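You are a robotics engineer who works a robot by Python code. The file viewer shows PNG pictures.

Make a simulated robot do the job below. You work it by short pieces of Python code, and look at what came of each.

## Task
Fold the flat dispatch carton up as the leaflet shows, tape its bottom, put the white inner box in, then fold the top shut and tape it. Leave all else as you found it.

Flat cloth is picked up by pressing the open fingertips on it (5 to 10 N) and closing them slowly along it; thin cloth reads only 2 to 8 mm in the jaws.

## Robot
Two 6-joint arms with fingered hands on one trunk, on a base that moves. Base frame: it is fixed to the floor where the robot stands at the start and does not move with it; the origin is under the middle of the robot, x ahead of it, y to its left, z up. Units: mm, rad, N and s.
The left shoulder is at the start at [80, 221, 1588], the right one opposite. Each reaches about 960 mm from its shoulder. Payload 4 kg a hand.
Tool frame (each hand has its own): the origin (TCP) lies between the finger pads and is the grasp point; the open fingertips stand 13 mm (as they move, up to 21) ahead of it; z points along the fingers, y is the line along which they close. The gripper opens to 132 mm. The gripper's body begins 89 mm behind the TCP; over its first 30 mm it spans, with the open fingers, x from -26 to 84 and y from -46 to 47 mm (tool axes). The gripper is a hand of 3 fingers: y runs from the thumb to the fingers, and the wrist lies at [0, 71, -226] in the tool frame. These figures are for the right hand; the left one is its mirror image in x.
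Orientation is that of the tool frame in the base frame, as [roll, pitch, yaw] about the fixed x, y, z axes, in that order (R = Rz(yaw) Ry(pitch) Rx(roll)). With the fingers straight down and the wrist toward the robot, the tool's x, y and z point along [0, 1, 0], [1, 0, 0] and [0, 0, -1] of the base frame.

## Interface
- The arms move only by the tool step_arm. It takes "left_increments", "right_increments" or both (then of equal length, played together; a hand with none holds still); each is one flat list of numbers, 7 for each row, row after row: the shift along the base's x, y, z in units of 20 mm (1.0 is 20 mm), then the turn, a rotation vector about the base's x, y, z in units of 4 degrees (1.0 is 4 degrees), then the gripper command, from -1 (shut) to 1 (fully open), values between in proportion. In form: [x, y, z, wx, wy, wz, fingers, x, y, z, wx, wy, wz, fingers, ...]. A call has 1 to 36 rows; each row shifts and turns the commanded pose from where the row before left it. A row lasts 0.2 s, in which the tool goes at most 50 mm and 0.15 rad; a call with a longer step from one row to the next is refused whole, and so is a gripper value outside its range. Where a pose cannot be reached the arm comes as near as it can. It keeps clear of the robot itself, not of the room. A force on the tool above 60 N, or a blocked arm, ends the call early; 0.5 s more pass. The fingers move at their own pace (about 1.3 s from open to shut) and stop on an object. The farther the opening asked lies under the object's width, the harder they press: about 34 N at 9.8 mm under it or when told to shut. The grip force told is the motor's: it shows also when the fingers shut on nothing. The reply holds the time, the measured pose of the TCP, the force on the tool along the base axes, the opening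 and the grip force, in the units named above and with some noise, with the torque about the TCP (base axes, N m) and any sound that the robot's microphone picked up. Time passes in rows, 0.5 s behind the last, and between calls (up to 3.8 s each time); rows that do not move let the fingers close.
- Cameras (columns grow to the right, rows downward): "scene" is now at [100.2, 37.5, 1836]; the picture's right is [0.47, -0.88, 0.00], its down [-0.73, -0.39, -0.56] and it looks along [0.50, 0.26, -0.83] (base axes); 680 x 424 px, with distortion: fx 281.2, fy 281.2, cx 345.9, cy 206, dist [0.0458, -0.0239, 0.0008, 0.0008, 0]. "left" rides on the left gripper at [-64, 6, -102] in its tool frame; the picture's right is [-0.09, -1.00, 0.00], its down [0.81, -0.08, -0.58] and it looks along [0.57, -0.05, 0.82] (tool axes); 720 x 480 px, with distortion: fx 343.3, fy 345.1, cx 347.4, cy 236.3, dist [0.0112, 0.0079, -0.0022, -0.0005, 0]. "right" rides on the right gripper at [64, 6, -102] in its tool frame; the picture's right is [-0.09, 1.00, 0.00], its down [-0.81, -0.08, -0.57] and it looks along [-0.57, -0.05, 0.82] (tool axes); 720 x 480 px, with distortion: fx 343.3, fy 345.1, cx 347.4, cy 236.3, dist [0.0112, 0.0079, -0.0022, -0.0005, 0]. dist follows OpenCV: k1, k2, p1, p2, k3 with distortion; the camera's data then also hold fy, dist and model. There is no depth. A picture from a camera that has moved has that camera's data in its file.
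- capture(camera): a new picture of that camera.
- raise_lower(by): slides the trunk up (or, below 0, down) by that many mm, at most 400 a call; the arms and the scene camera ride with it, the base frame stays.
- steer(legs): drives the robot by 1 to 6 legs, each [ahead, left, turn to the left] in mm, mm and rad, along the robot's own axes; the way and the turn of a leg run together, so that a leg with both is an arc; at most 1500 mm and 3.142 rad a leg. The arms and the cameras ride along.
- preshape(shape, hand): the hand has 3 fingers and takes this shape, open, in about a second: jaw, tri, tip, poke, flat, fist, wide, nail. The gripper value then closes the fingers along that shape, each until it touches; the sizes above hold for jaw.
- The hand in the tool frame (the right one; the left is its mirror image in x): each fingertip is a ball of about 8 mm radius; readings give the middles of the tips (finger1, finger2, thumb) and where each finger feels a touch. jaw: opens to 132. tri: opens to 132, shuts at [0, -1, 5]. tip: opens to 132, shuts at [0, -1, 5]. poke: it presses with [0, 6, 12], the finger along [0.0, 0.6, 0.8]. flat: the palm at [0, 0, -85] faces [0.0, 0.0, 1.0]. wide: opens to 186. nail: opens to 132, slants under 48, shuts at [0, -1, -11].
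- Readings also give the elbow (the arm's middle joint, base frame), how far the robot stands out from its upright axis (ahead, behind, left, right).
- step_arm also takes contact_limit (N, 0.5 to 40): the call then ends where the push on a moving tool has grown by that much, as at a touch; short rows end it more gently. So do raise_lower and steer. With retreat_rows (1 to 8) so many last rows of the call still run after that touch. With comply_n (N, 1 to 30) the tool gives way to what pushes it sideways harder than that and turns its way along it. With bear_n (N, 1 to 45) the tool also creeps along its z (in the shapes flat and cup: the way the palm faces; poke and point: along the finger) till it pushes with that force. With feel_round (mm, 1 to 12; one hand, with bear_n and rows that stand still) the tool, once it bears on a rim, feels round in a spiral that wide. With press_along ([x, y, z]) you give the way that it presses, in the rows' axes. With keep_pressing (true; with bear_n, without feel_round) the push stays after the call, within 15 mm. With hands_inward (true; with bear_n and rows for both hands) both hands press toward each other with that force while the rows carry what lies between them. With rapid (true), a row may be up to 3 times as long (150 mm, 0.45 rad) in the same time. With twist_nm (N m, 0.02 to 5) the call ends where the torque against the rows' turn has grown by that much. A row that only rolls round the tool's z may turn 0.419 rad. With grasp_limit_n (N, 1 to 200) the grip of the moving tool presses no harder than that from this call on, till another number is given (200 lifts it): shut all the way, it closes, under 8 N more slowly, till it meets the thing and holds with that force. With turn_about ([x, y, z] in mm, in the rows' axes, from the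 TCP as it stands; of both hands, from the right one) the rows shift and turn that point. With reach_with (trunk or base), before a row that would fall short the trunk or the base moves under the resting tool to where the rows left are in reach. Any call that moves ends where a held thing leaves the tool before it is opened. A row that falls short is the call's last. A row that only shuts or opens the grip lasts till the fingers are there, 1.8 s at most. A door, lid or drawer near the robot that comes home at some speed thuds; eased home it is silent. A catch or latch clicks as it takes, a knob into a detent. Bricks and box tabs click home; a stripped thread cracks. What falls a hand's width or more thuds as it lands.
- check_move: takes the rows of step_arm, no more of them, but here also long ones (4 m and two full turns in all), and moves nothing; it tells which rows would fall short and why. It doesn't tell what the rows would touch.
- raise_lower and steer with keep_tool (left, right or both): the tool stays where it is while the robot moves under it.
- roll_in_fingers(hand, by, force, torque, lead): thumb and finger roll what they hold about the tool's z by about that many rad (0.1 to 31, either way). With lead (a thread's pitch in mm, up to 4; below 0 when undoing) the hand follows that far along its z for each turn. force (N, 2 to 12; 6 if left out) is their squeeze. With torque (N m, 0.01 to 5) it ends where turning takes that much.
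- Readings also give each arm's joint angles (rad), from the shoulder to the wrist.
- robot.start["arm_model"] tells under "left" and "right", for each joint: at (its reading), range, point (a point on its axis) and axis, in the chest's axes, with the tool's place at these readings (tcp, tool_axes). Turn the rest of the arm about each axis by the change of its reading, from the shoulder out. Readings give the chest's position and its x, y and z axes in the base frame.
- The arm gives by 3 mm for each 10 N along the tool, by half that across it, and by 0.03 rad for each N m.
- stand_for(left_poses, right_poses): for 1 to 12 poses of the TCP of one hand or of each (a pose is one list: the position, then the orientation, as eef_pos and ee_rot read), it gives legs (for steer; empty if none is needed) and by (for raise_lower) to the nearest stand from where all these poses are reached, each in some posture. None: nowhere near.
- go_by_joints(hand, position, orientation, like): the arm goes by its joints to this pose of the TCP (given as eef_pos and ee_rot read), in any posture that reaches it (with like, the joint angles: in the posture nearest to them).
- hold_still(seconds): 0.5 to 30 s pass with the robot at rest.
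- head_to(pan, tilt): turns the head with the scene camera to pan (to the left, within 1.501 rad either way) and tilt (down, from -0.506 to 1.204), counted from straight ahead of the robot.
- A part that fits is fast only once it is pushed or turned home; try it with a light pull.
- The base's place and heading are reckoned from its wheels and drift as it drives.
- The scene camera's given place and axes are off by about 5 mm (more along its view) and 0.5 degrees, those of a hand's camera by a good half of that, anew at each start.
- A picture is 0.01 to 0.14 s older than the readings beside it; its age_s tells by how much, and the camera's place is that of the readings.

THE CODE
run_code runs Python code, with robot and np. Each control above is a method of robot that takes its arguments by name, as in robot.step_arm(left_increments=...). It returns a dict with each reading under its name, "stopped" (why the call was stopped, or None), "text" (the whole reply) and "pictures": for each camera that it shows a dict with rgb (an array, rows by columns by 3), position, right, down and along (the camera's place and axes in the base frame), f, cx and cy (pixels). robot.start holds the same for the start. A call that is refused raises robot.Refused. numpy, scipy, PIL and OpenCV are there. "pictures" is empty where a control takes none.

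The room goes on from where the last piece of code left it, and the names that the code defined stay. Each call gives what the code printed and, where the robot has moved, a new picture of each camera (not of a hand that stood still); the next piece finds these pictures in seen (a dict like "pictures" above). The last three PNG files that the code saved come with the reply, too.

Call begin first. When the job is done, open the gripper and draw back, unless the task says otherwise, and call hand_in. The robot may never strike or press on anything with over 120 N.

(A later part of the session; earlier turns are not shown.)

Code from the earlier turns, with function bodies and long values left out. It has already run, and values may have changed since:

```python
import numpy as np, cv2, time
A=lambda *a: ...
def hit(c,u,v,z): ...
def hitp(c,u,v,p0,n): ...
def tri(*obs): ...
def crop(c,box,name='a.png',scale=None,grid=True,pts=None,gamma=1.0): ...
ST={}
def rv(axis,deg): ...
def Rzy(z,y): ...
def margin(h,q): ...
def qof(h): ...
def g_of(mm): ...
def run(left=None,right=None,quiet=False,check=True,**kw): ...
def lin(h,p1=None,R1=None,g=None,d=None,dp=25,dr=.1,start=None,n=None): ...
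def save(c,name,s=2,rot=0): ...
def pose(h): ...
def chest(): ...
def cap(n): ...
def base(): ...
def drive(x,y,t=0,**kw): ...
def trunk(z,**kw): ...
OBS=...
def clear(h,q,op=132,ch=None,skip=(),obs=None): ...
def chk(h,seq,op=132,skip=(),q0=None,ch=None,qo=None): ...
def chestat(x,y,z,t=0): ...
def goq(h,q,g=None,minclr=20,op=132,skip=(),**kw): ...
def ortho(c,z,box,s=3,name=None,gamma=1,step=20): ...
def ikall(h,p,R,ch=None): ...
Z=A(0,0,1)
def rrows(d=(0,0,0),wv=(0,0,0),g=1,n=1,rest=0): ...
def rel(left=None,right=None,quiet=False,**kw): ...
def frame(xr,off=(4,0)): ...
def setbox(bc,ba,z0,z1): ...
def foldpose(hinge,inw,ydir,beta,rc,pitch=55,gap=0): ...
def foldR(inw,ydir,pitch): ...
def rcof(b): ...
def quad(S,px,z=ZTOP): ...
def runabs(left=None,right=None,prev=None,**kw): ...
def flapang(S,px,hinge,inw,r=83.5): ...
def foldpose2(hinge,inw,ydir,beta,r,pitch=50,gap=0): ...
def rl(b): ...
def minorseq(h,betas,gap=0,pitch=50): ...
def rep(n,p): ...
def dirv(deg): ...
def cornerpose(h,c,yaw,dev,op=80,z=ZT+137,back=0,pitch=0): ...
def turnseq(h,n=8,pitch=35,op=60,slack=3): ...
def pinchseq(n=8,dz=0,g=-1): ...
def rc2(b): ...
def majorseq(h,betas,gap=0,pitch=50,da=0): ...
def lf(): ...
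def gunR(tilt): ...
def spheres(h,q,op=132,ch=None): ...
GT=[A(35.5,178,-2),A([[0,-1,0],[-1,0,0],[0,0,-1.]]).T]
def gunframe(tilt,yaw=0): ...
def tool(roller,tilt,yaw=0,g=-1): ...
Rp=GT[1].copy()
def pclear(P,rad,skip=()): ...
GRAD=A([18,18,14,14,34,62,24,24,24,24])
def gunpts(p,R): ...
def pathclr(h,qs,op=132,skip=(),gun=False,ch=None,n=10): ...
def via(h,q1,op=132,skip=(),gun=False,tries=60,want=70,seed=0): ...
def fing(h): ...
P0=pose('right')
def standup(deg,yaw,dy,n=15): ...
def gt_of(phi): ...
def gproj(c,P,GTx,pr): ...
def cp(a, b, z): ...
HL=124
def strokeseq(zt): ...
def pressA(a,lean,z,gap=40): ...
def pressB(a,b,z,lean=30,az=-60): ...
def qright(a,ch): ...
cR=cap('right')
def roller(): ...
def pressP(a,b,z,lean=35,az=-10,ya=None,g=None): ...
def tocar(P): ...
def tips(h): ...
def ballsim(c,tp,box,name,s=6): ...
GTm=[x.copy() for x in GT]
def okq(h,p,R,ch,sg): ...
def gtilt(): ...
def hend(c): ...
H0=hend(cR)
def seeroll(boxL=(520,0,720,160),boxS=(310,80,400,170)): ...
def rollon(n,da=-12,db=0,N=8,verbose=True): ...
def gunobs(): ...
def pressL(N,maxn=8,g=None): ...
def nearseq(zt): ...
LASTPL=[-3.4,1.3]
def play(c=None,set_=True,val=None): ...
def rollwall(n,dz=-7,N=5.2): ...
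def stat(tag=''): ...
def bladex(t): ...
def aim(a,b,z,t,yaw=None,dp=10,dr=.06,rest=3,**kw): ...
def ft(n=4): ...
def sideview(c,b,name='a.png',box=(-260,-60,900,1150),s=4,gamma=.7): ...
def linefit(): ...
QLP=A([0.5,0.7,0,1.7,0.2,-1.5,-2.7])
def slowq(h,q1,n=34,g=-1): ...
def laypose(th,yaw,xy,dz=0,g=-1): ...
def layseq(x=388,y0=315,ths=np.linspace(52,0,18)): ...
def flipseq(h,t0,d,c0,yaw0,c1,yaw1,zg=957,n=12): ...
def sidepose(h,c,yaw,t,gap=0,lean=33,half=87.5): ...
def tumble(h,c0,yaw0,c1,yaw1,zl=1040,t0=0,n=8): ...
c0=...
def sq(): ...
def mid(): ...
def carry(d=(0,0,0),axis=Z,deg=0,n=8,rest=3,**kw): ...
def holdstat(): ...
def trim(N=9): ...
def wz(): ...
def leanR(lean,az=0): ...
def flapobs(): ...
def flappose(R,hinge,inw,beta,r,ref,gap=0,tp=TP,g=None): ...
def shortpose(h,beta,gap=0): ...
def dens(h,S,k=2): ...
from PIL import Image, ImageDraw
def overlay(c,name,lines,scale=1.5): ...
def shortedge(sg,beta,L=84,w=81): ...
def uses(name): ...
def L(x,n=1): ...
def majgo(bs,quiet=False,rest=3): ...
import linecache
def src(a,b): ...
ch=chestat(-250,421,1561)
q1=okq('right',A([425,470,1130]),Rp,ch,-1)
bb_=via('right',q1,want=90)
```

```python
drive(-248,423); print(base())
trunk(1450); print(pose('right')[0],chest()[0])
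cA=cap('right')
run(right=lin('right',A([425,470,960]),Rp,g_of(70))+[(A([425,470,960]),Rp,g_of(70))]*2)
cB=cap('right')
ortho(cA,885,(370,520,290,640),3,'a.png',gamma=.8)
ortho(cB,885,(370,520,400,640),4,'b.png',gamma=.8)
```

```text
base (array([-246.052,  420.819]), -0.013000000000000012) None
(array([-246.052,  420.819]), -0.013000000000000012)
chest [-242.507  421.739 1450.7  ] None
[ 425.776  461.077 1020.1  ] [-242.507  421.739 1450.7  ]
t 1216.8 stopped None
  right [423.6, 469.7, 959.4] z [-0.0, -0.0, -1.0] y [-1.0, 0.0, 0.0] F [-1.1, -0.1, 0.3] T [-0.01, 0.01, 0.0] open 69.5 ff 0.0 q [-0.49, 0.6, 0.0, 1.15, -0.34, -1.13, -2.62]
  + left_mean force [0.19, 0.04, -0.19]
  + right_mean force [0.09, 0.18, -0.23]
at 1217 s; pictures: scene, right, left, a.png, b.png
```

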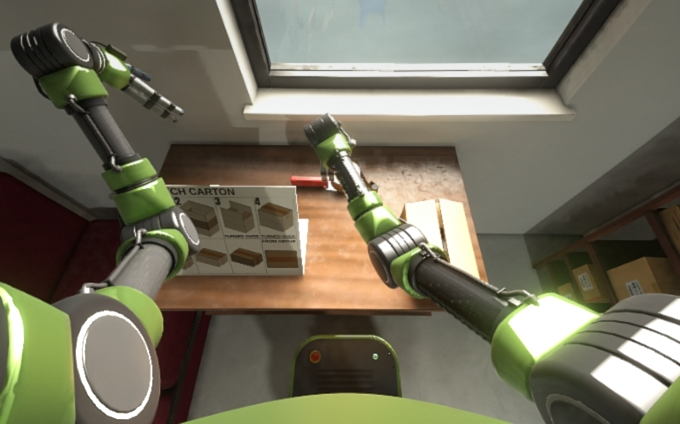

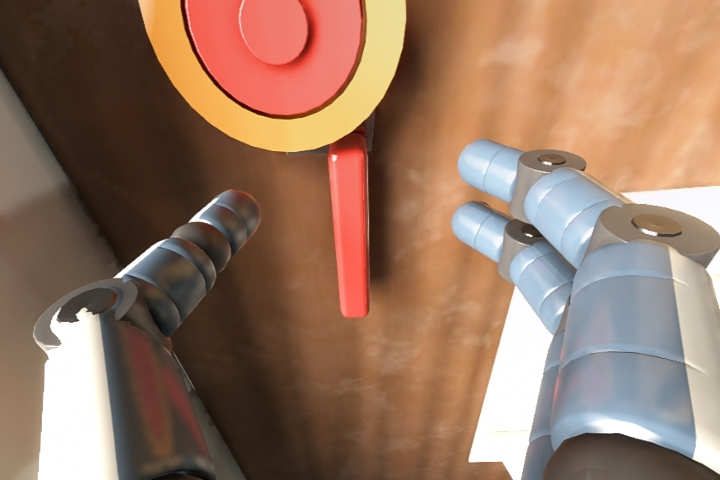

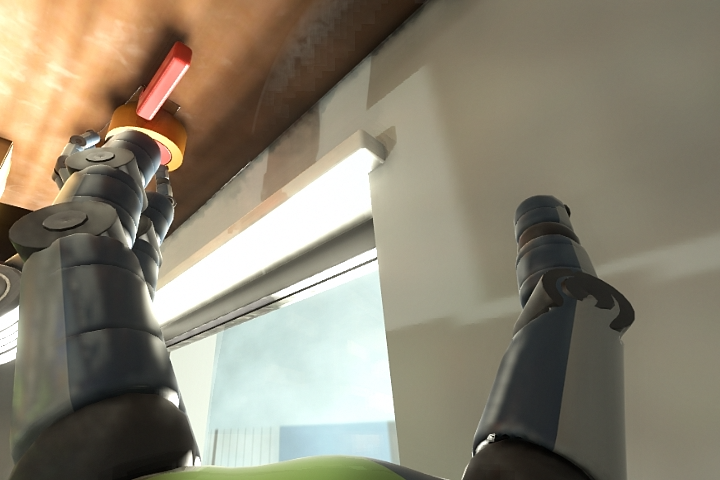

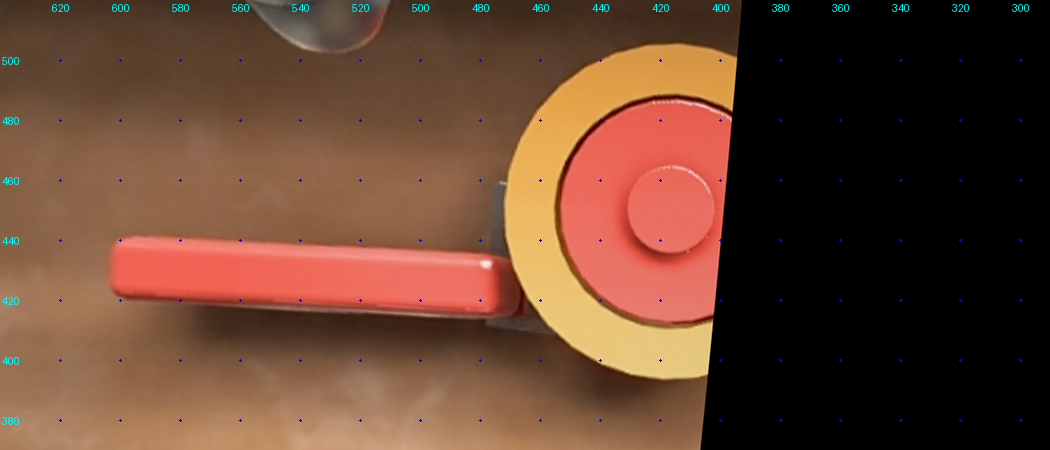

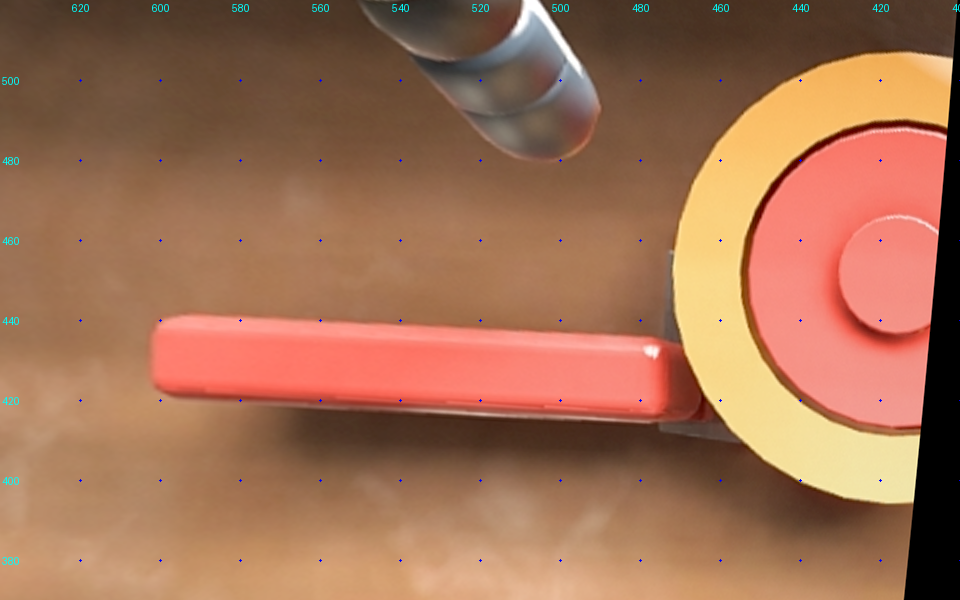

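```python
P0old=P0; c0old=c0
Rp2=rv(Z,-2.7)@Rp
run(right=lin('right',A([426.6,493.5,915]),Rp2,g_of(52)),quiet=True)
r=run(right=lin('right',A([426.6,493.5,864]),Rp2,g_of(52),dp=10),contact_limit=4)
if not ST.get('stopped'):
    for gg in (40,30):
        p,R=pose('right'); rel(right=rrows(A([426.6,493.5,864])-p,g=g_of(gg),n=2,rest=1),quiet=True)
    rel(right=rrows(g=-1,n=1,rest=3),grasp_limit_n=200); fing('right')
    c0=cap('right'); P0=pose('right')
    Image.fromarray(((c0['rgb'].astype(int)+c0old['rgb'])//2).astype(np.uint8)).save('a.png')
    print(P0[0],P0old[0],hend(c0),hend(c0old))
```

```text
t 1220.7 stopped None
  right [427.6, 493.7, 863.9] z [0.0, -0.0, -1.0] y [-1.0, 0.05, -0.0] F [0.2, 0.6, -0.9] T [0.03, -0.02, -0.02] open 52.1 ff 0.0 q [-0.53, 0.71, 0.0, 0.68, -0.48, -0.83, -2.35]
t 1226.0 stopped None
  right [425.1, 494.7, 866.2] z [-0.0, 0.0, -1.0] y [-1.0, 0.04, 0.0] F [-0.3, -0.9, -0.1] T [0.0, 0.09, 0.02] open 20.0 ff 34.9 q [-0.53, 0.7, 0.0, 0.7, -0.48, -0.84, -2.35]
  + left_mean force [-0.1, -0.15, 0.2]
  + right_mean force [-0.07, -0.02, 0.01]
  + right_touch [[11.6, 10.5, 4.8], [-11.7, 11.4, 4.5], [-0.7, -10.9, 3.2]]
{'finger_force': 34.9, 'fingertips': [[13.2, 16.0, 3.4], [-12.4, 16.1, 4.3], [0.0, -17.0, 2.8]], 'touch': [[11.6, 10.5, 4.8], [-11.7, 11.4, 4.5], [-0.7, -10.9, 3.2]]}
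Traceback (most recent call last):
  File "code250", line 11, in <module>
    Image.fromarray(((c0['rgb'].astype(int)+c0old['rgb'])//2).astype(np.uint8)).save('a.png')
                                            ~~~~~^^^^^^^
TypeError: tuple indices must be integers or slices, not str
at 1226 s; pictures: scene, right
```

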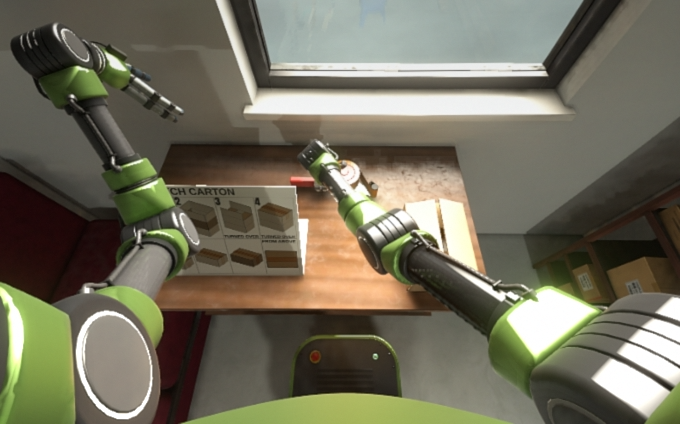

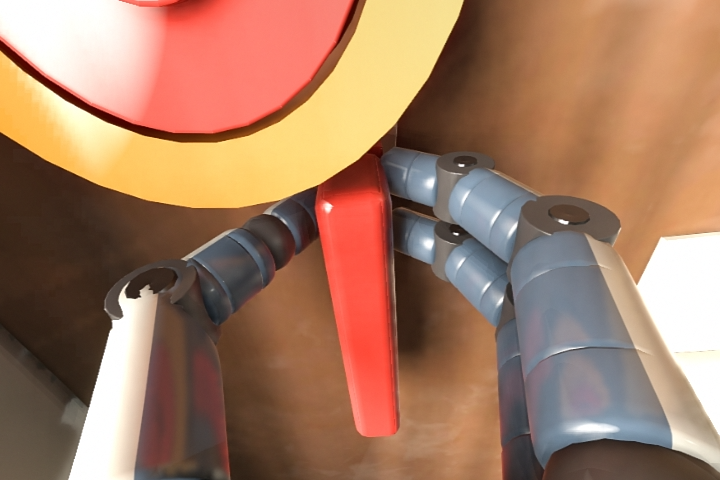

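```python
print(type(cR),hend(c0),H0, GTm)
p,R=pose('right'); P0=(p.copy(),R.copy())
ax=dirv(-2.5); piv=A([400+(-2.5+.4)/57.3*191,303,838.])
def standup(deg,yaw,dy,n=15):
    out=[]
    for i in range(1,n+1):
        s=i/n; Q=rv(Z,yaw*s)@rv(ax,deg*s)
        out.append((piv+Q@(P0[0]-piv)+A([0,dy*s,0]),Q@P0[1],-1))
    return out
s=standup(46,-8,25,n=18)
print(chk('right',s,op=20,skip=('gun','table')))
run(right=s[:9]+[s[8]]*2); fing('right'); print(hend(cap('right')))
run(right=s[9:]+[s[-1]]*2); fing('right'); c3=cap('right'); print(hend(c3))
```

```text
<class 'dict'> (399, 438) (386, 454) [array([ 37.849, 182.429,  -0.914]), array([[-0.002, -1.   , -0.001],
       [-0.998,  0.002, -0.058],
       [ 0.058,  0.001, -0.998]])]
{'err': np.float64(0.0), 'mar': 0.41, 'clr': (55, 'leaflet', 26), 'mut': (275, 0, 19), 'q': [-0.19, 0.38, 0.0, 1.41, 0.4, -0.85, -2.59]}
t 1229.1 stopped None
  right [435.1, 476.5, 939.2] z [0.04, 0.39, -0.92] y [-0.99, 0.11, 0.0] F [-0.1, 1.0, -3.4] T [0.05, 0.12, -0.04] open 20.0 ff 34.3 q [-0.37, 0.5, 0.0, 1.2, -0.03, -0.91, -2.51]
  + left_mean force [0.1, 0.0, 0.32]
  + right_mean force [-0.12, -0.17, -2.84]
  + right_touch [[10.9, 10.6, 5.4], [-11.6, 10.8, 4.0], [-0.2, -10.5, 3.0]]
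{'finger_force': 34.3, 'fingertips': [[13.2, 16.0, 3.4], [-12.4, 16.1, 4.3], [0.0, -17.0, 2.8]], 'touch': [[10.9, 10.6, 5.4], [-11.6, 10.8, 4.0], [-0.2, -10.5, 3.0]]}
(396, 441)
t 1231.4 stopped None
  right [438.8, 437.6, 995.0] z [0.13, 0.71, -0.69] y [-0.98, 0.18, 0.0] F [1.0, -0.6, -3.1] T [0.14, 0.08, 0.02] open 20.0 ff 34.1 q [-0.19, 0.37, 0.0, 1.42, 0.4, -0.85, -2.58]
  + left_mean force [0.45, -0.12, -0.4]
  + right_mean force [-0.56, -0.26, -3.25]
  + right_touch [[10.8, 11.2, 5.1], [-11.7, 10.5, 3.6], [0.0, -11.2, 3.0]]
{'finger_force': 34.1, 'fingertips': [[13.2, 16.0, 3.4], [-12.4, 16.1, 4.3], [0.0, -17.0, 2.8]], 'touch': [[10.8, 11.2, 5.1], [-11.7, 10.5, 3.6], [0.0, -11.2, 3.0]]}
(396, 445)
at 1231 s; pictures: scene, right
```

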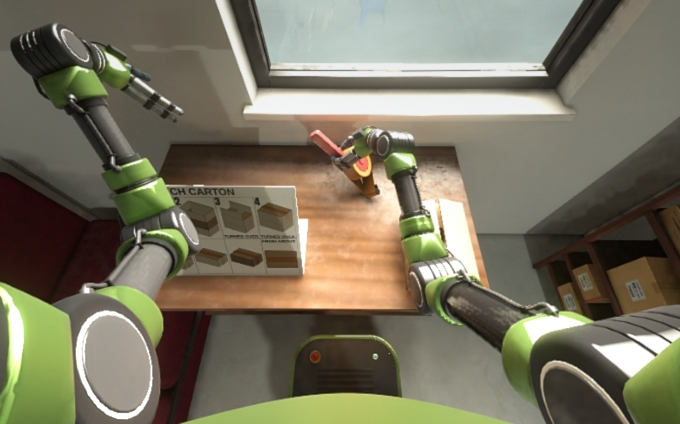

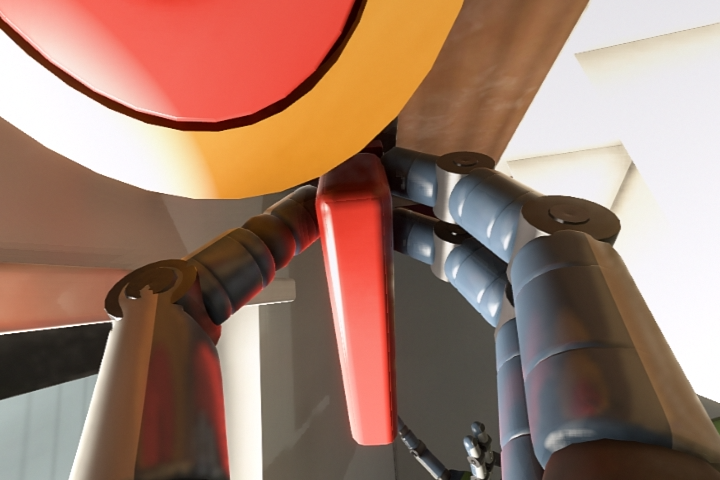

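```python
rel(right=rrows((2,-10,24),wv=(5,0,-3),g=-1,n=8,rest=3)); print(hend(cap('right')))
trunk(1560)
LASTPL[:]=[-3,2]; print(play(), hend(cap('right')))
OBS.pop('gun')
pt,Rt,_=tool(A([380,370,1140]),0)
s=lin('right',pt,Rt,-1,dp=12,dr=.05)
print(len(s),chk('right',s,op=20),min(pclear(gunpts(a_,b_),GRAD) for a_,b_,_ in s))
run(right=s+[s[-1]]*2); fing('right'); print(hend(cap('right')))
```

```text
t 1233.7 stopped None
  right [440.0, 426.9, 1019.7] z [0.17, 0.76, -0.63] y [-0.97, 0.23, 0.02] F [0.4, -0.0, -4.7] T [0.17, 0.03, 0.01] open 19.9 ff 34.1 q [-0.16, 0.35, 0.0, 1.48, 0.43, -0.86, -2.52]
  + left_mean force [0.23, 0.14, -0.05]
  + right_mean force [0.22, 0.14, -4.59]
  + right_touch [[12.3, 10.6, 4.6], [-12.1, 11.3, 3.8], [-0.4, -10.7, 2.5]]
(397, 454)
chest [-243.535  420.414 1556.6  ] None
(-0.5, 2.9) (397, 456)
17 {'err': np.float64(0.2), 'mar': 0.39, 'clr': (132, 'sill', 9), 'mut': (364, 28, 28), 'q': [0.09, 0.44, 0.0, 1.56, 1.21, -1.07, -2.59]} (53, 'sill')
t 1239.4 stopped None
  right [418.1, 373.1, 1322.8] z [0.0, 1.0, -0.06] y [-1.0, 0.01, 0.06] F [0.2, 0.0, -4.6] T [-0.02, 0.11, 0.0] open 19.6 ff 34.0 q [0.09, 0.43, 0.0, 1.59, 1.2, -1.08, -2.58]
  + left_mean force [-0.08, 0.07, -0.45]
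  + right_mean force [-0.35, -0.13, -3.77]
  + right_touch [[11.4, 11.4, 4.6], [-12.1, 11.4, 4.4], [0.7, -10.9, 3.3]]
{'finger_force': 34.0, 'fingertips': [[13.2, 16.0, 3.4], [-12.4, 16.1, 4.3], [0.0, -17.0, 2.8]], 'touch': [[11.4, 11.4, 4.6], [-12.1, 11.4, 4.4], [0.7, -10.9, 3.3]]}
(396, 444)
at 1239 s; pictures: scene, right, left
```

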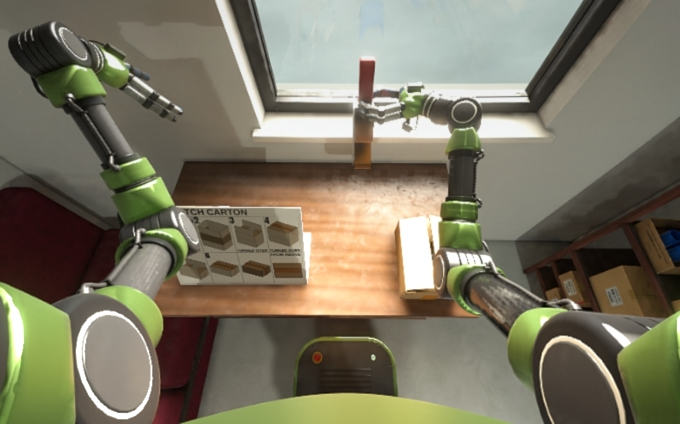

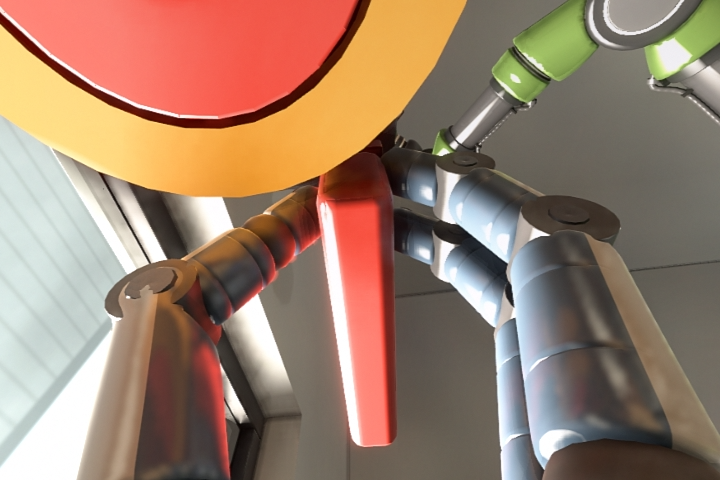

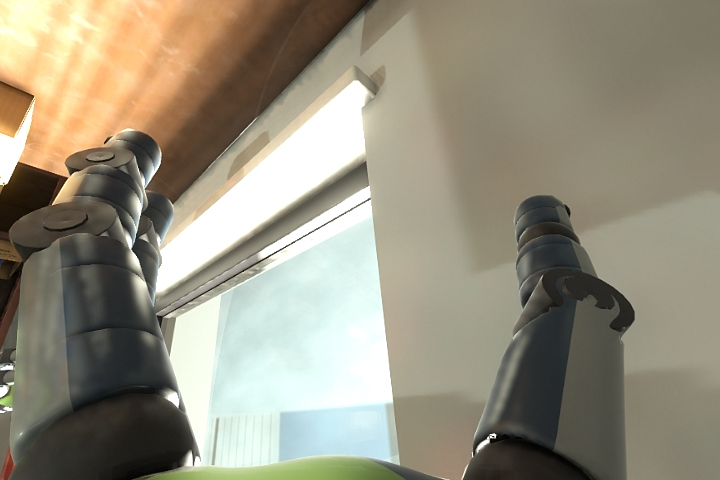

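```python
print(play())
drive(-385,420)
q0=qof('right'); p,R=pose('right')
q1=okq('right',p,R,None,1); print(q0.round(2),q1.round(2),pathclr('right',[q0,q1],op=20,gun=True,n=20))
slowq('right',q1,34); print(play(),hend(cap('right')))
CC=A([179.,148.3]); CY=-1.3; ZC=945.5
for b_ in [(-415,172),(-400,172),(-385,165),(-385,190),(-370,165)]:
  for cz in (1345,1320):
    ch=chestat(*b_,cz)
    qf=okq('right',*tool(cp(HL+12+15,0,ZC-48),7,CY)[:2],ch,1)
    qm_=okq('right',*tool(cp(-30,0,ZC+12),0,CY)[:2],ch,1)
    ql=okq('left',*pressP(-95,0,ZC)[:2],ch,-1); ql2=okq('left',*pressP(-95,0,ZC+60)[:2],ch,-1); ql3=okq('left',*pressP(85,36,ZC+7.5,40,-75,180)[:2],ch,-1)
    f_=lambda h,q:None if q is None else (round(margin(h,q),2),round(q[3],2),clear(h,q,8,ch,('carton',))[:2])
    print(b_,cz,f_('right',qf),f_('right',qm_),f_('left',ql),f_('left',ql2),f_('left',ql3))
```

```text
(2.4, 2.6)
base (array([-388.259,  421.563]), 0.010000000000000009) None
[ 0.09  0.43  0.    1.58  1.2  -1.08 -2.58] [ 0.08  0.44  0.    1.56 -1.94  1.06  0.55] (110, 'wall')
t 1246.3 stopped None
  right [408.0, 227.0, 1450.0] z [0.7, 0.57, 0.43] y [-0.58, 0.81, -0.13] F [1.4, 0.1, -4.2] T [0.05, 0.15, -0.03] open 19.6 ff 34.1 q [0.09, 0.42, 0.0, 1.61, -0.07, -0.03, -1.31]
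  + right_touch [[12.7, 10.7, 3.7], [-10.8, 9.9, 4.6], [0.0, -11.6, 2.8]]
  + right hand out of reach, approached as far as the arm can row 18 (row 18: the arm can't take that pose from this posture; short by 13.0 mm and 0.052 rad)
(readout rejected) (2.4, 2.6) (392, 430)
(-415, 172) 1345 (0.66, np.float64(0.7), (127, 'sill')) (0.7, np.float64(1.86), (189, 'table')) (0.38, np.float64(2.19), (106, 'table')) (0.27, np.float64(2.3), (166, 'table')) (0.28, np.float64(1.6), (106, 'table'))
(-415, 172) 1320 (0.75, np.float64(0.79), (127, 'sill')) (0.67, np.float64(1.9), (173, 'table')) (0.33, np.float64(2.24), (106, 'table')) (0.23, np.float64(2.33), (166, 'table')) (0.31, np.float64(1.64), (106, 'table'))
(-400, 172) 1345 (0.8, np.float64(0.84), (127, 'sill')) (0.65, np.float64(1.91), (185, 'table')) (0.35, np.float64(2.22), (106, 'table')) (0.24, np.float64(2.33), (166, 'table')) (0.3, np.float64(1.66), (106, 'table'))
(-400, 172) 1320 (0.88, np.float64(0.91), (127, 'sill')) (0.61, np.float64(1.95), (169, 'table')) (0.3, np.float64(2.27), (106, 'table')) (0.2, np.float64(2.37), (166, 'table')) (0.32, np.float64(1.7), (106, 'table'))
(-385, 165) 1345 (0.92, np.float64(0.96), (127, 'sill')) (0.6, np.float64(1.97), (183, 'table')) (0.31, np.float64(2.26), (106, 'table')) (0.19, np.float64(2.37), (166, 'table')) (0.29, np.float64(1.72), (106, 'table'))
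(-385, 165) 1320 (0.99, np.float64(1.02), (127, 'sill')) (0.56, np.float64(2.0), (166, 'table')) (0.26, np.float64(2.31), (106, 'table')) (0.16, np.float64(2.41), (166, 'table')) (0.32, np.float64(1.76), (106, 'table'))
(-385, 190) 1345 (0.91, np.float64(0.95), (127, 'sill')) (0.61, np.float64(1.96), (180, 'table')) (0.35, np.float64(2.21), (106, 'table')) (0.24, np.float64(2.32), (166, 'table')) (0.34, np.float64(1.7), (106, 'table'))
(-385, 190) 1320 (0.98, np.float64(1.01), (127, 'sill')) (0.57, np.float64(2.0), (163, 'table')) (0.3, np.float64(2.26), (106, 'table')) (0.21, np.float64(2.36), (166, 'table')) (0.36, np.float64(1.74), (106, 'table'))
(-370, 165) 1345 (1.02, np.float64(1.06), (127, 'sill')) (0.55, np.float64(2.01), (180, 'table')) (0.28, np.float64(2.29), (106, 'table')) (0.17, np.float64(2.4), (166, 'table')) (0.31, np.float64(1.77), (106, 'table'))
(-370, 165) 1320 (0.98, np.float64(1.12), (127, 'sill')) (0.51, np.float64(2.05), (162, 'table')) (0.23, np.float64(2.34), (106, 'table')) (0.13, np.float64(2.44), (166, 'table')) (0.33, np.float64(1.81), (106, 'table'))
at 1246 s; pictures: scene, right, left
```

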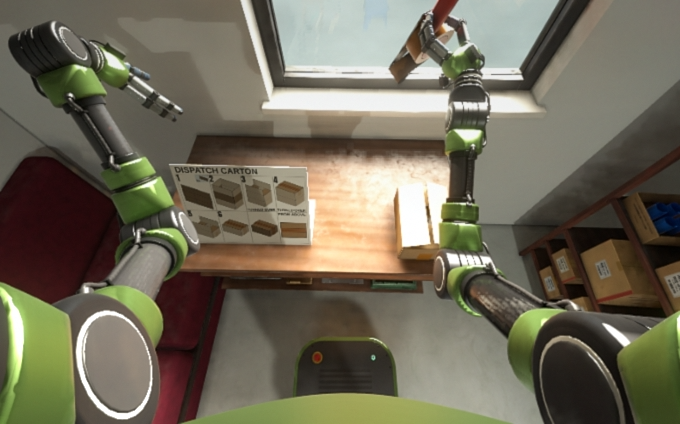

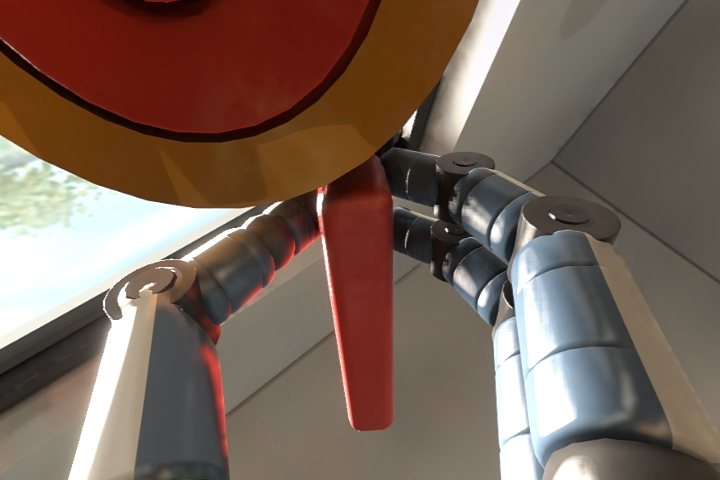

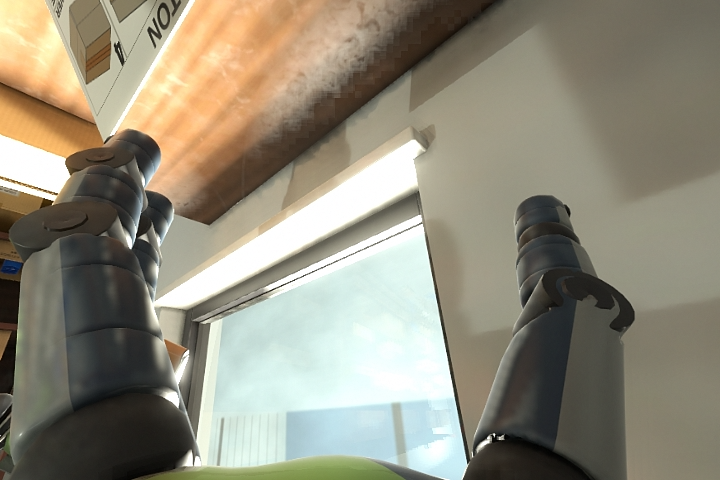

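```python
qa=qof('right').copy(); qa[5]=0.3; qa[3]=1.59
print(pathclr('right',[qof('right'),qa,q1],op=20,gun=True))
slowq('right',qa,4)
if qof('right')[5]>0.15:
    slowq('right',q1,20)
print(hend(cap('right')))
```

```text
(122, 'wall')
t 1247.8 stopped None
  right [361.7, 233.3, 1499.0] z [0.52, 0.6, 0.6] y [-0.52, 0.79, -0.33] F [0.4, 0.4, -3.9] T [0.08, 0.24, -0.02] open 19.6 ff 33.9 q [0.1, 0.41, 0.0, 1.61, -0.09, 0.3, -1.29]
  + left_mean force [0.31, -0.15, 0.03]
  + right_mean force [-0.58, 0.23, -3.92]
  + right_touch [[13.0, 11.9, 3.8], [-10.7, 9.4, 4.1], [0.6, -10.9, 3.0]]
t 1252.4 stopped None
  right [281.5, 383.2, 1321.7] z [-0.01, 1.0, -0.06] y [-1.0, -0.01, 0.06] F [0.0, -0.2, -4.1] T [0.07, 0.06, 0.02] open 19.6 ff 34.1 q [0.09, 0.43, 0.0, 1.58, -1.93, 1.07, 0.55]
  + left_mean force [-0.05, 0.0, 0.12]
  + right_mean force [0.3, -0.3, -4.63]
  + right_touch [[12.5, 10.9, 3.4], [-10.8, 9.6, 4.3], [0.3, -11.7, 2.2]]
(390, 437)
at 1252 s; pictures: scene, right
```

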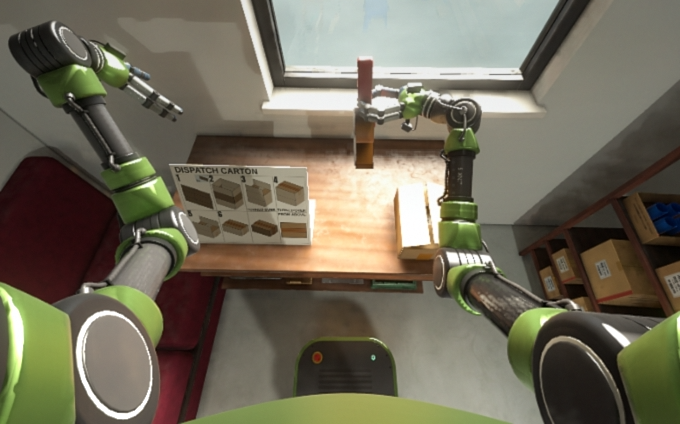

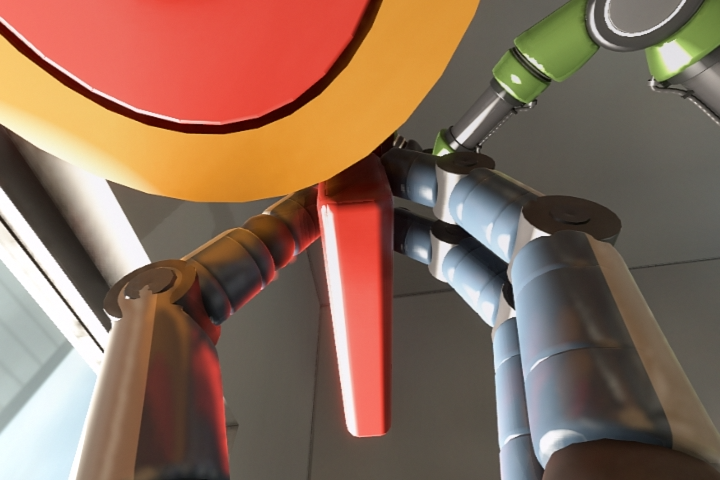

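```python
LASTPL[:]=[4,1]; print(play())
for y in np.linspace(421,180,4): print(clear('left',qof('left'),132,chestat(-392,y,1557)),clear('right',qof('right'),20,chestat(-392,y,1557)))
drive(-392,180)
print(base(),pose('right')[0],roller())
trunk(1480)
print(roller())
zt=dirv(-90)*np.sin(np.radians(45))-Z*np.cos(np.radians(45)); Rv=Rzy(zt,dirv(180))
pv=A([245,295,1085.])
qv=okq('left',pv,Rv,None,-1); print(qv,margin('left',qv))
gunobs(); print(pathclr('left',[qof('left'),qv]))
```

```text
(4.1, 1.1)
(207, 'leaflet', 4) (248, 'carton', 27)
(207, 'leaflet', 4) (246, 'carton', 27)
(207, 'leaflet', 4) (249, 'carton', 27)
(207, 'leaflet', 4) (269, 'carton', 27)
base (array([-390.78 ,  179.587]), -0.0030000000000000027) None
(array([-390.78 ,  179.587]), -0.0030000000000000027) [ 276.276  132.079 1321.9  ] [  54.   -29.  1141.7]
chest [-385.124  178.438 1480.8  ] None
[  54.   -26.8 1065.3]
[ 0.123  0.336  0.     1.657  0.701 -1.263 -2.917] 0.0853629980784345
(72, 'leaflet')
at 1256 s; pictures: scene, right, left
```

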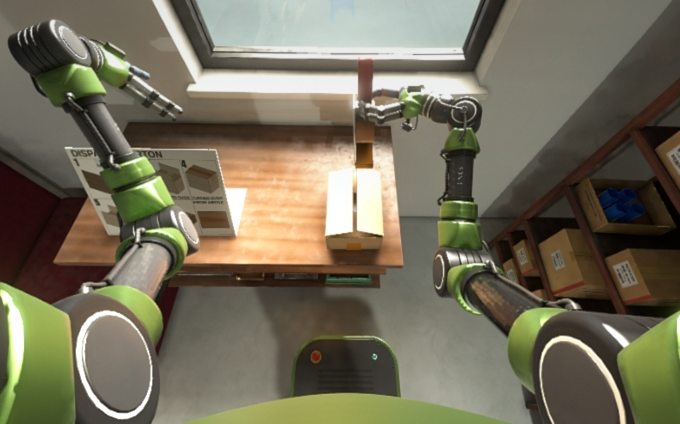

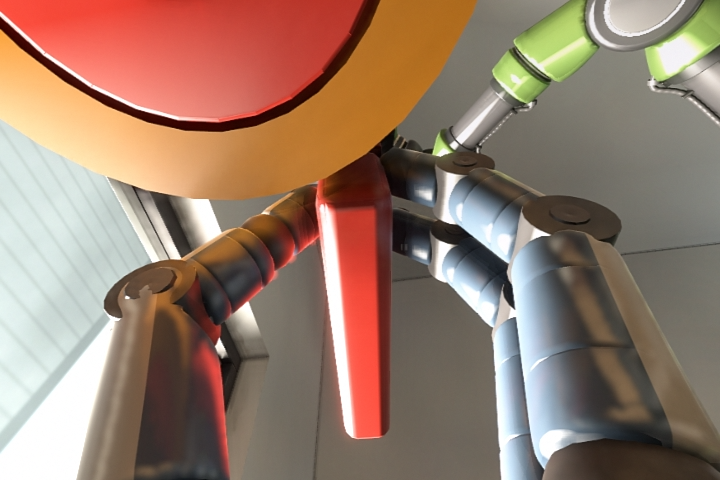

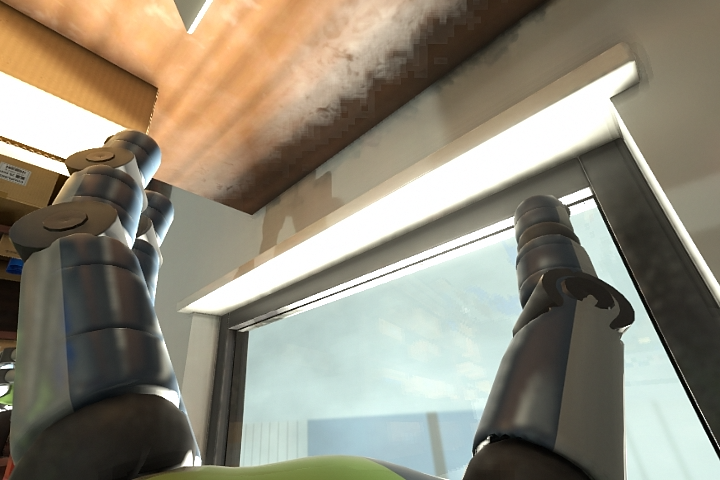

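```python
trunk(1430,keep_tool='right')
pv=A([235,295,1090.])
qv=okq('left',pv,Rv,None,-1); print(qv,margin('left',qv))
gunobs(); pc=pathclr('left',[qof('left'),qv]); print(pc)
if pc[0]<40:
    bb_=via('left',qv); print(bb_); goq('left',bb_[1],g=1)
goq('left',qv,g=1)
cL1=cap('left'); print(play()); PR=pose('right'); cR1=cap('right')
RO=A([[0,0,-25],[0,0,25],[25.6,11.2,-25],[35.5,290,-16],[61.5,104.5,-25]])
print(gproj(cL1,RO,GT,PR).round(1).tolist())
save(cL1,'a.png')
```

```text
chest [-386.366  179.115 1430.   ] None
[ 0.124  0.37   0.     1.78   0.677 -1.385 -2.814] 0.18770095702136214
(60, 'leaflet')
{'err': np.float64(0.0), 'mar': 0.19, 'clr': (57, 'leaflet', 4), 'mut': (205, 9, 0), 'q': [0.12, 0.37, 0.0, 1.78, 0.68, -1.39, -2.81]}
t 1260.5 stopped None
  left [236.2, 293.1, 1090.3] z [0.0, -0.7, -0.71] y [-1.0, -0.0, 0.0] F [0.5, 0.6, -0.5] T [0.02, -0.01, 0.0] open 132.0 ff 0.0 q [0.12, 0.36, 0.0, 1.8, 0.66, -1.39, -2.8]
  + right_touch [[11.9, 10.9, 3.6], [-11.0, 9.9, 4.0], [0.2, -12.0, 2.8]]
(3.9, 0.5)
[[328.8, 227.7], [327.8, 242.0], [361.1, 242.8], [372.0, 706.9], [409.1, 370.5]]
at 1260 s; pictures: scene, left, a.png
```

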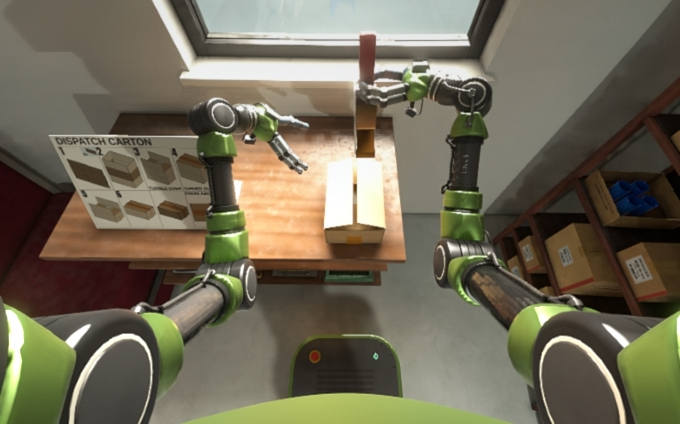

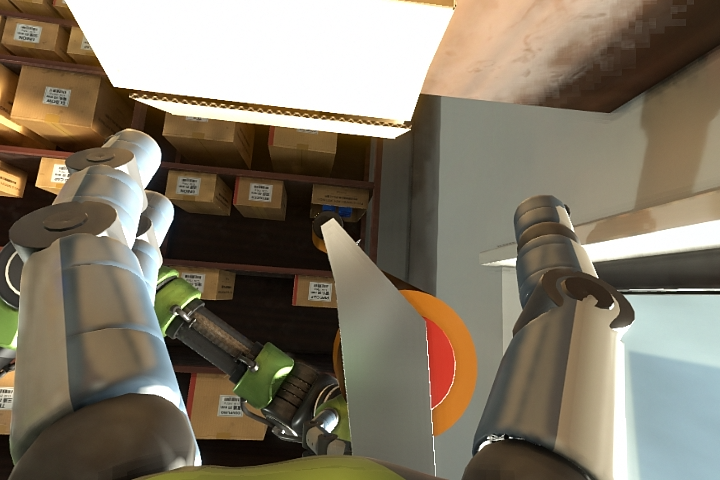

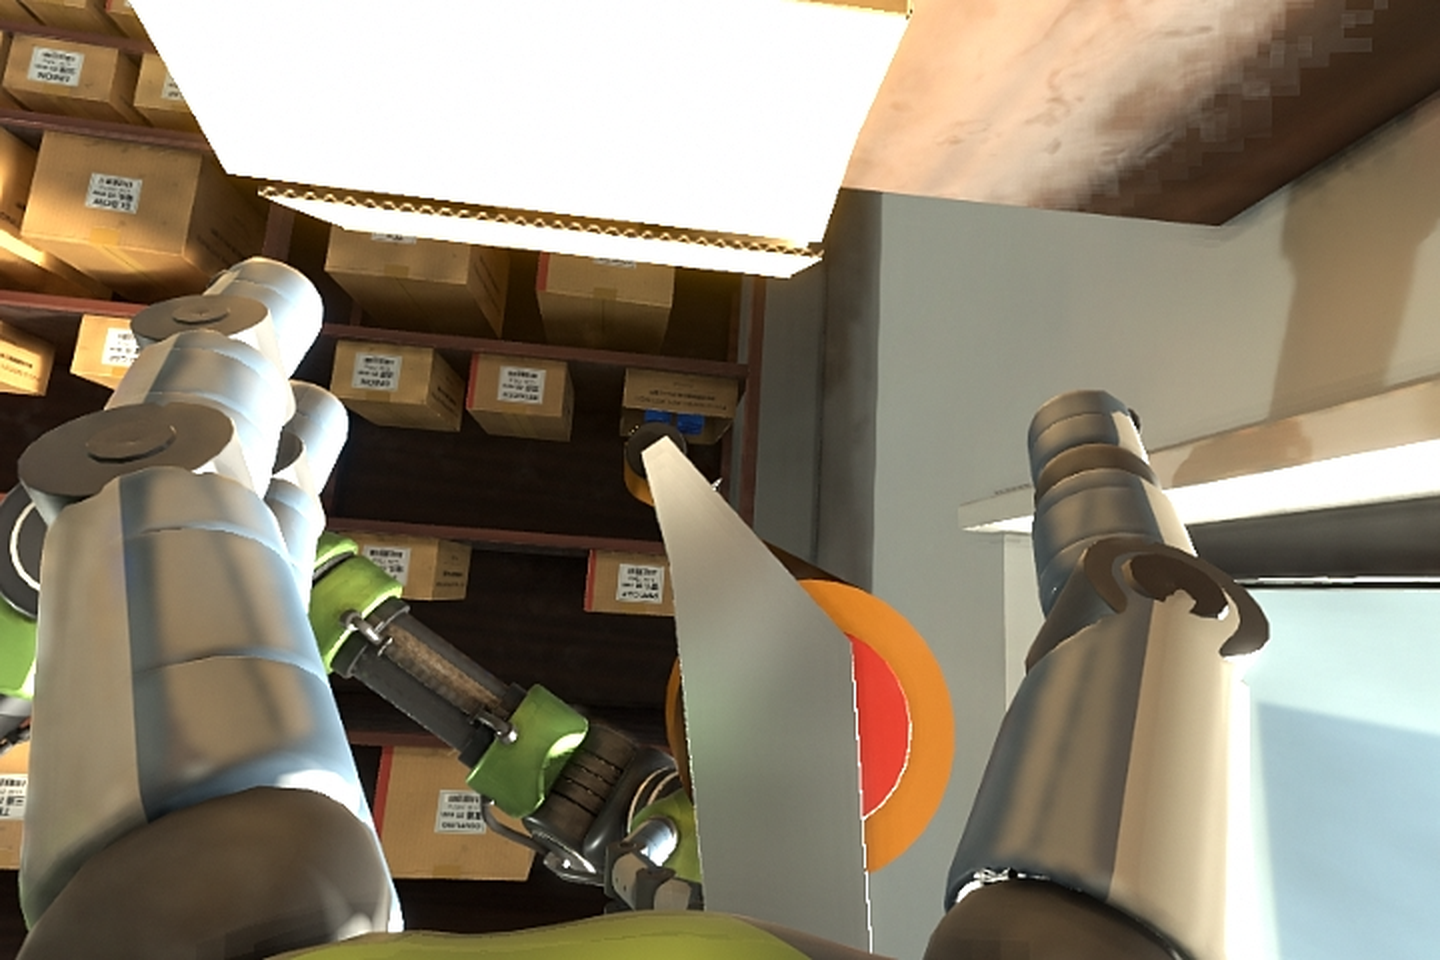

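```python
pv,Rv2,_=pressP(-110,70,ZC+110,50,-15)
s=lin('left',pv,Rv2,1)
print(chk('left',s,op=132))
run(left=s+[s[-1]]*2)
cL2=cap('left'); print(play()); PR2=pose('right'); cS=cap('scene')
print(gproj(cL2,RO,GT,PR2).round(1).tolist(), gproj(cS,RO,GT,PR2).round(1).tolist())
save(cL2,'a.png')
crop(cS,(300,20,420,260),'b.png',pts=None)
```

```text
{'err': np.float64(0.2), 'mar': 0.02, 'clr': (37, 'carton', 4), 'mut': (149, 9, 0), 'q': [-0.58, -0.43, 0.0, 2.38, -0.69, -0.48, -2.5]}
t 1264.1 stopped None
  left [74.8, 220.3, 1074.7] z [0.73, -0.22, -0.64] y [-0.61, 0.19, -0.77] F [-0.5, 0.5, 0.9] T [0.01, 0.01, 0.0] open 132.0 ff 0.0 q [-0.59, -0.44, 0.0, 2.39, -0.7, -0.48, -2.51]
  + left_mean force [-0.16, -0.38, 0.26]
  + right_mean force [0.09, 0.1, -4.39]
  + right_touch [[11.8, 10.2, 4.3], [-11.4, 9.7, 3.9], [0.4, -12.7, 3.0]]
(4.1, 0.5)
[[478.3, 163.1], [471.7, 213.4], [506.9, 148.8], [1724.0, 352.0], [672.6, 150.3]] [[357.5, 152.1], [375.5, 151.2], [357.1, 142.5], [356.1, 36.1], [355.4, 106.3]]
at 1264 s; pictures: scene, left, a.png, b.png
```

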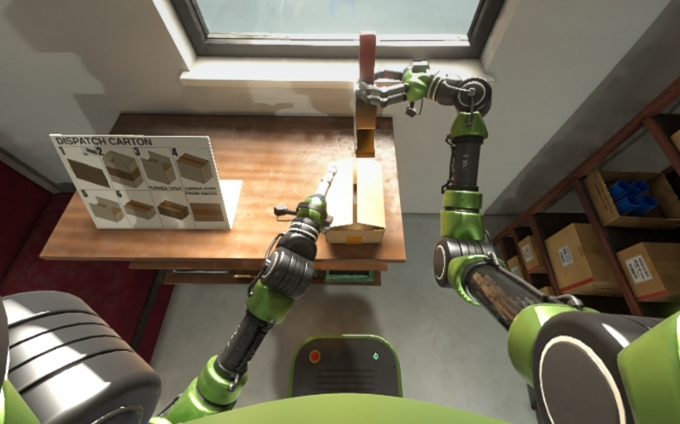

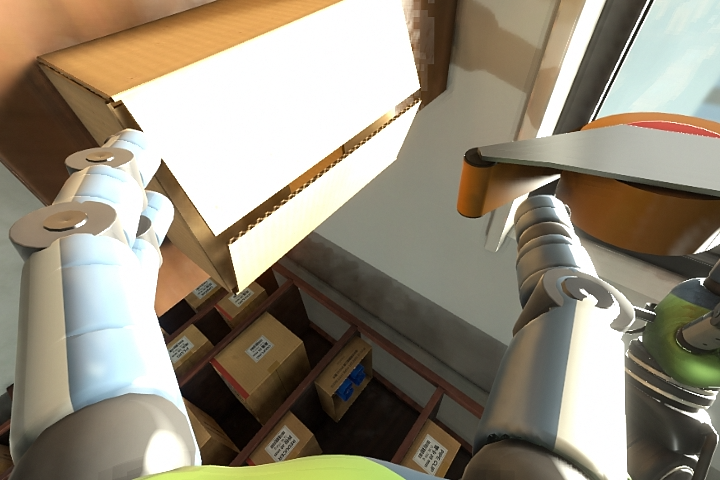

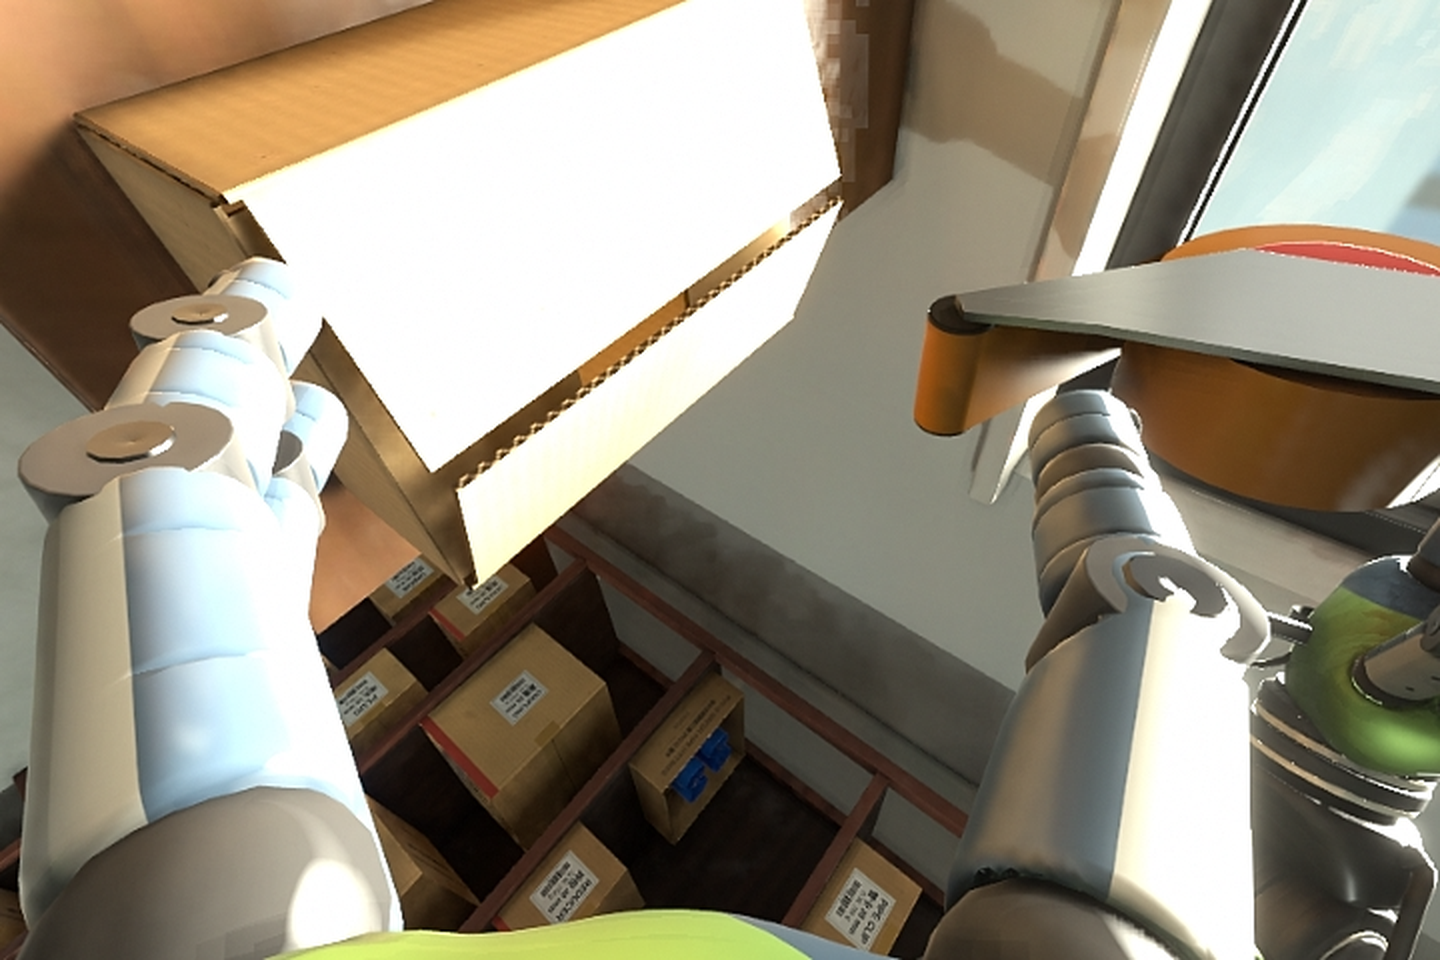

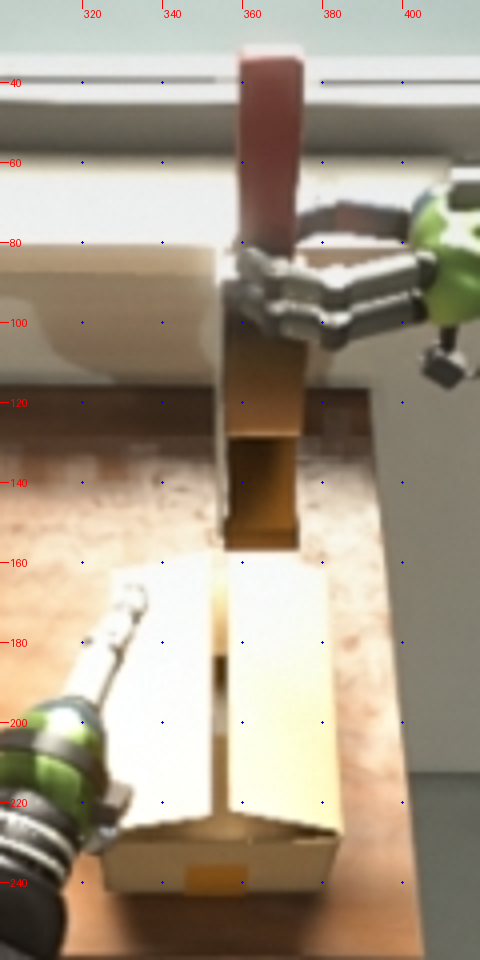

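```python
T_={'rollerL':((327.5,226),(479,157.5)),'Lfar':((411,123),(420,89.5)),'Rfar':((411,129),(420.5,100.5)),'Rnear':((129,96),(229,243)),'Lnear':((113,87),(216,236)),'Rfarhinge':((395,139),(397,157.5)),'Rnearhinge':((168,113),(238,293))}
for k,(a_,b_) in T_.items():
    t=tri((cL1,*a_),(cL2,*b_)); print(k,t,tocar(t[0]))
p,R=PR2; G=R@GT[1].T; o=p-G@GT[0]; print('model roller',o,o-25*G[:,2],G.round(3))
print('Lnear hinge',tocar(hit(cL2,121,100,945)),'Rnear hinge',tocar(hit(cL2,238,293,945)),'Rfar hinge',tocar(hit(cL2,397,157.5,945)),'bottom corner',tocar(hit(cL2,38,59,839)),'Lfar hinge',tocar(hit(cL1,453,6,945)))
print(hitp(cS,367.3,36,A([270,0,0]),A([1.,0,0])),hitp(cS,365,152,A([234,0,0]),A([1.,0,0])), o+G@A([35.5,290,0]))
```

```text
rollerL (array([ 229.183,  149.593, 1062.782]), [0.1, 0.1]) [[  50.1    2.4 1062.8]]
Lfar (array([290.239, 154.778, 974.251]), [0.3, 0.3]) [[111.1   9.  974.3]]
Rfar (array([293.295, 142.852, 973.364]), [0.7, 0.7]) [[114.4  -2.9 973.4]]
Rnear (array([ 66.825, 149.148, 972.776]), [0.5, 0.5]) [[-112.2   -1.7  972.8]]
Lnear (array([ 61.744, 160.734, 973.36 ]), [0.4, 0.4]) [[-117.5    9.8  973.4]]
Rfarhinge (array([294.06 ,  67.815, 946.34 ]), [0.8, 0.8]) [[116.9 -77.9 946.3]]
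Rnearhinge (array([ 61.248,  75.773, 947.264]), [1.8, 1.8]) [[-116.1  -75.2  947.3]]
model roller [ 230.351  119.038 1064.709] [ 230.35   143.97  1062.863] [[ 0.999  0.043  0.   ]
 [-0.003  0.074 -0.997]
 [-0.043  0.996  0.074]]
Lnear hinge [[-117.8   86.8  945. ]] Rnear hinge [[-114.5  -80.6  945. ]] Rfar hinge [[120.2 -80.7 945. ]] bottom corner [[-120.2   87.1  839. ]] Lfar hinge [[111.7  92.  945. ]]
[ 270.     134.837 1355.719] [ 234.     122.599 1059.023] [ 278.245  140.319 1352.134]
at 1264 s; pictures: none, as the robot has not moved
```

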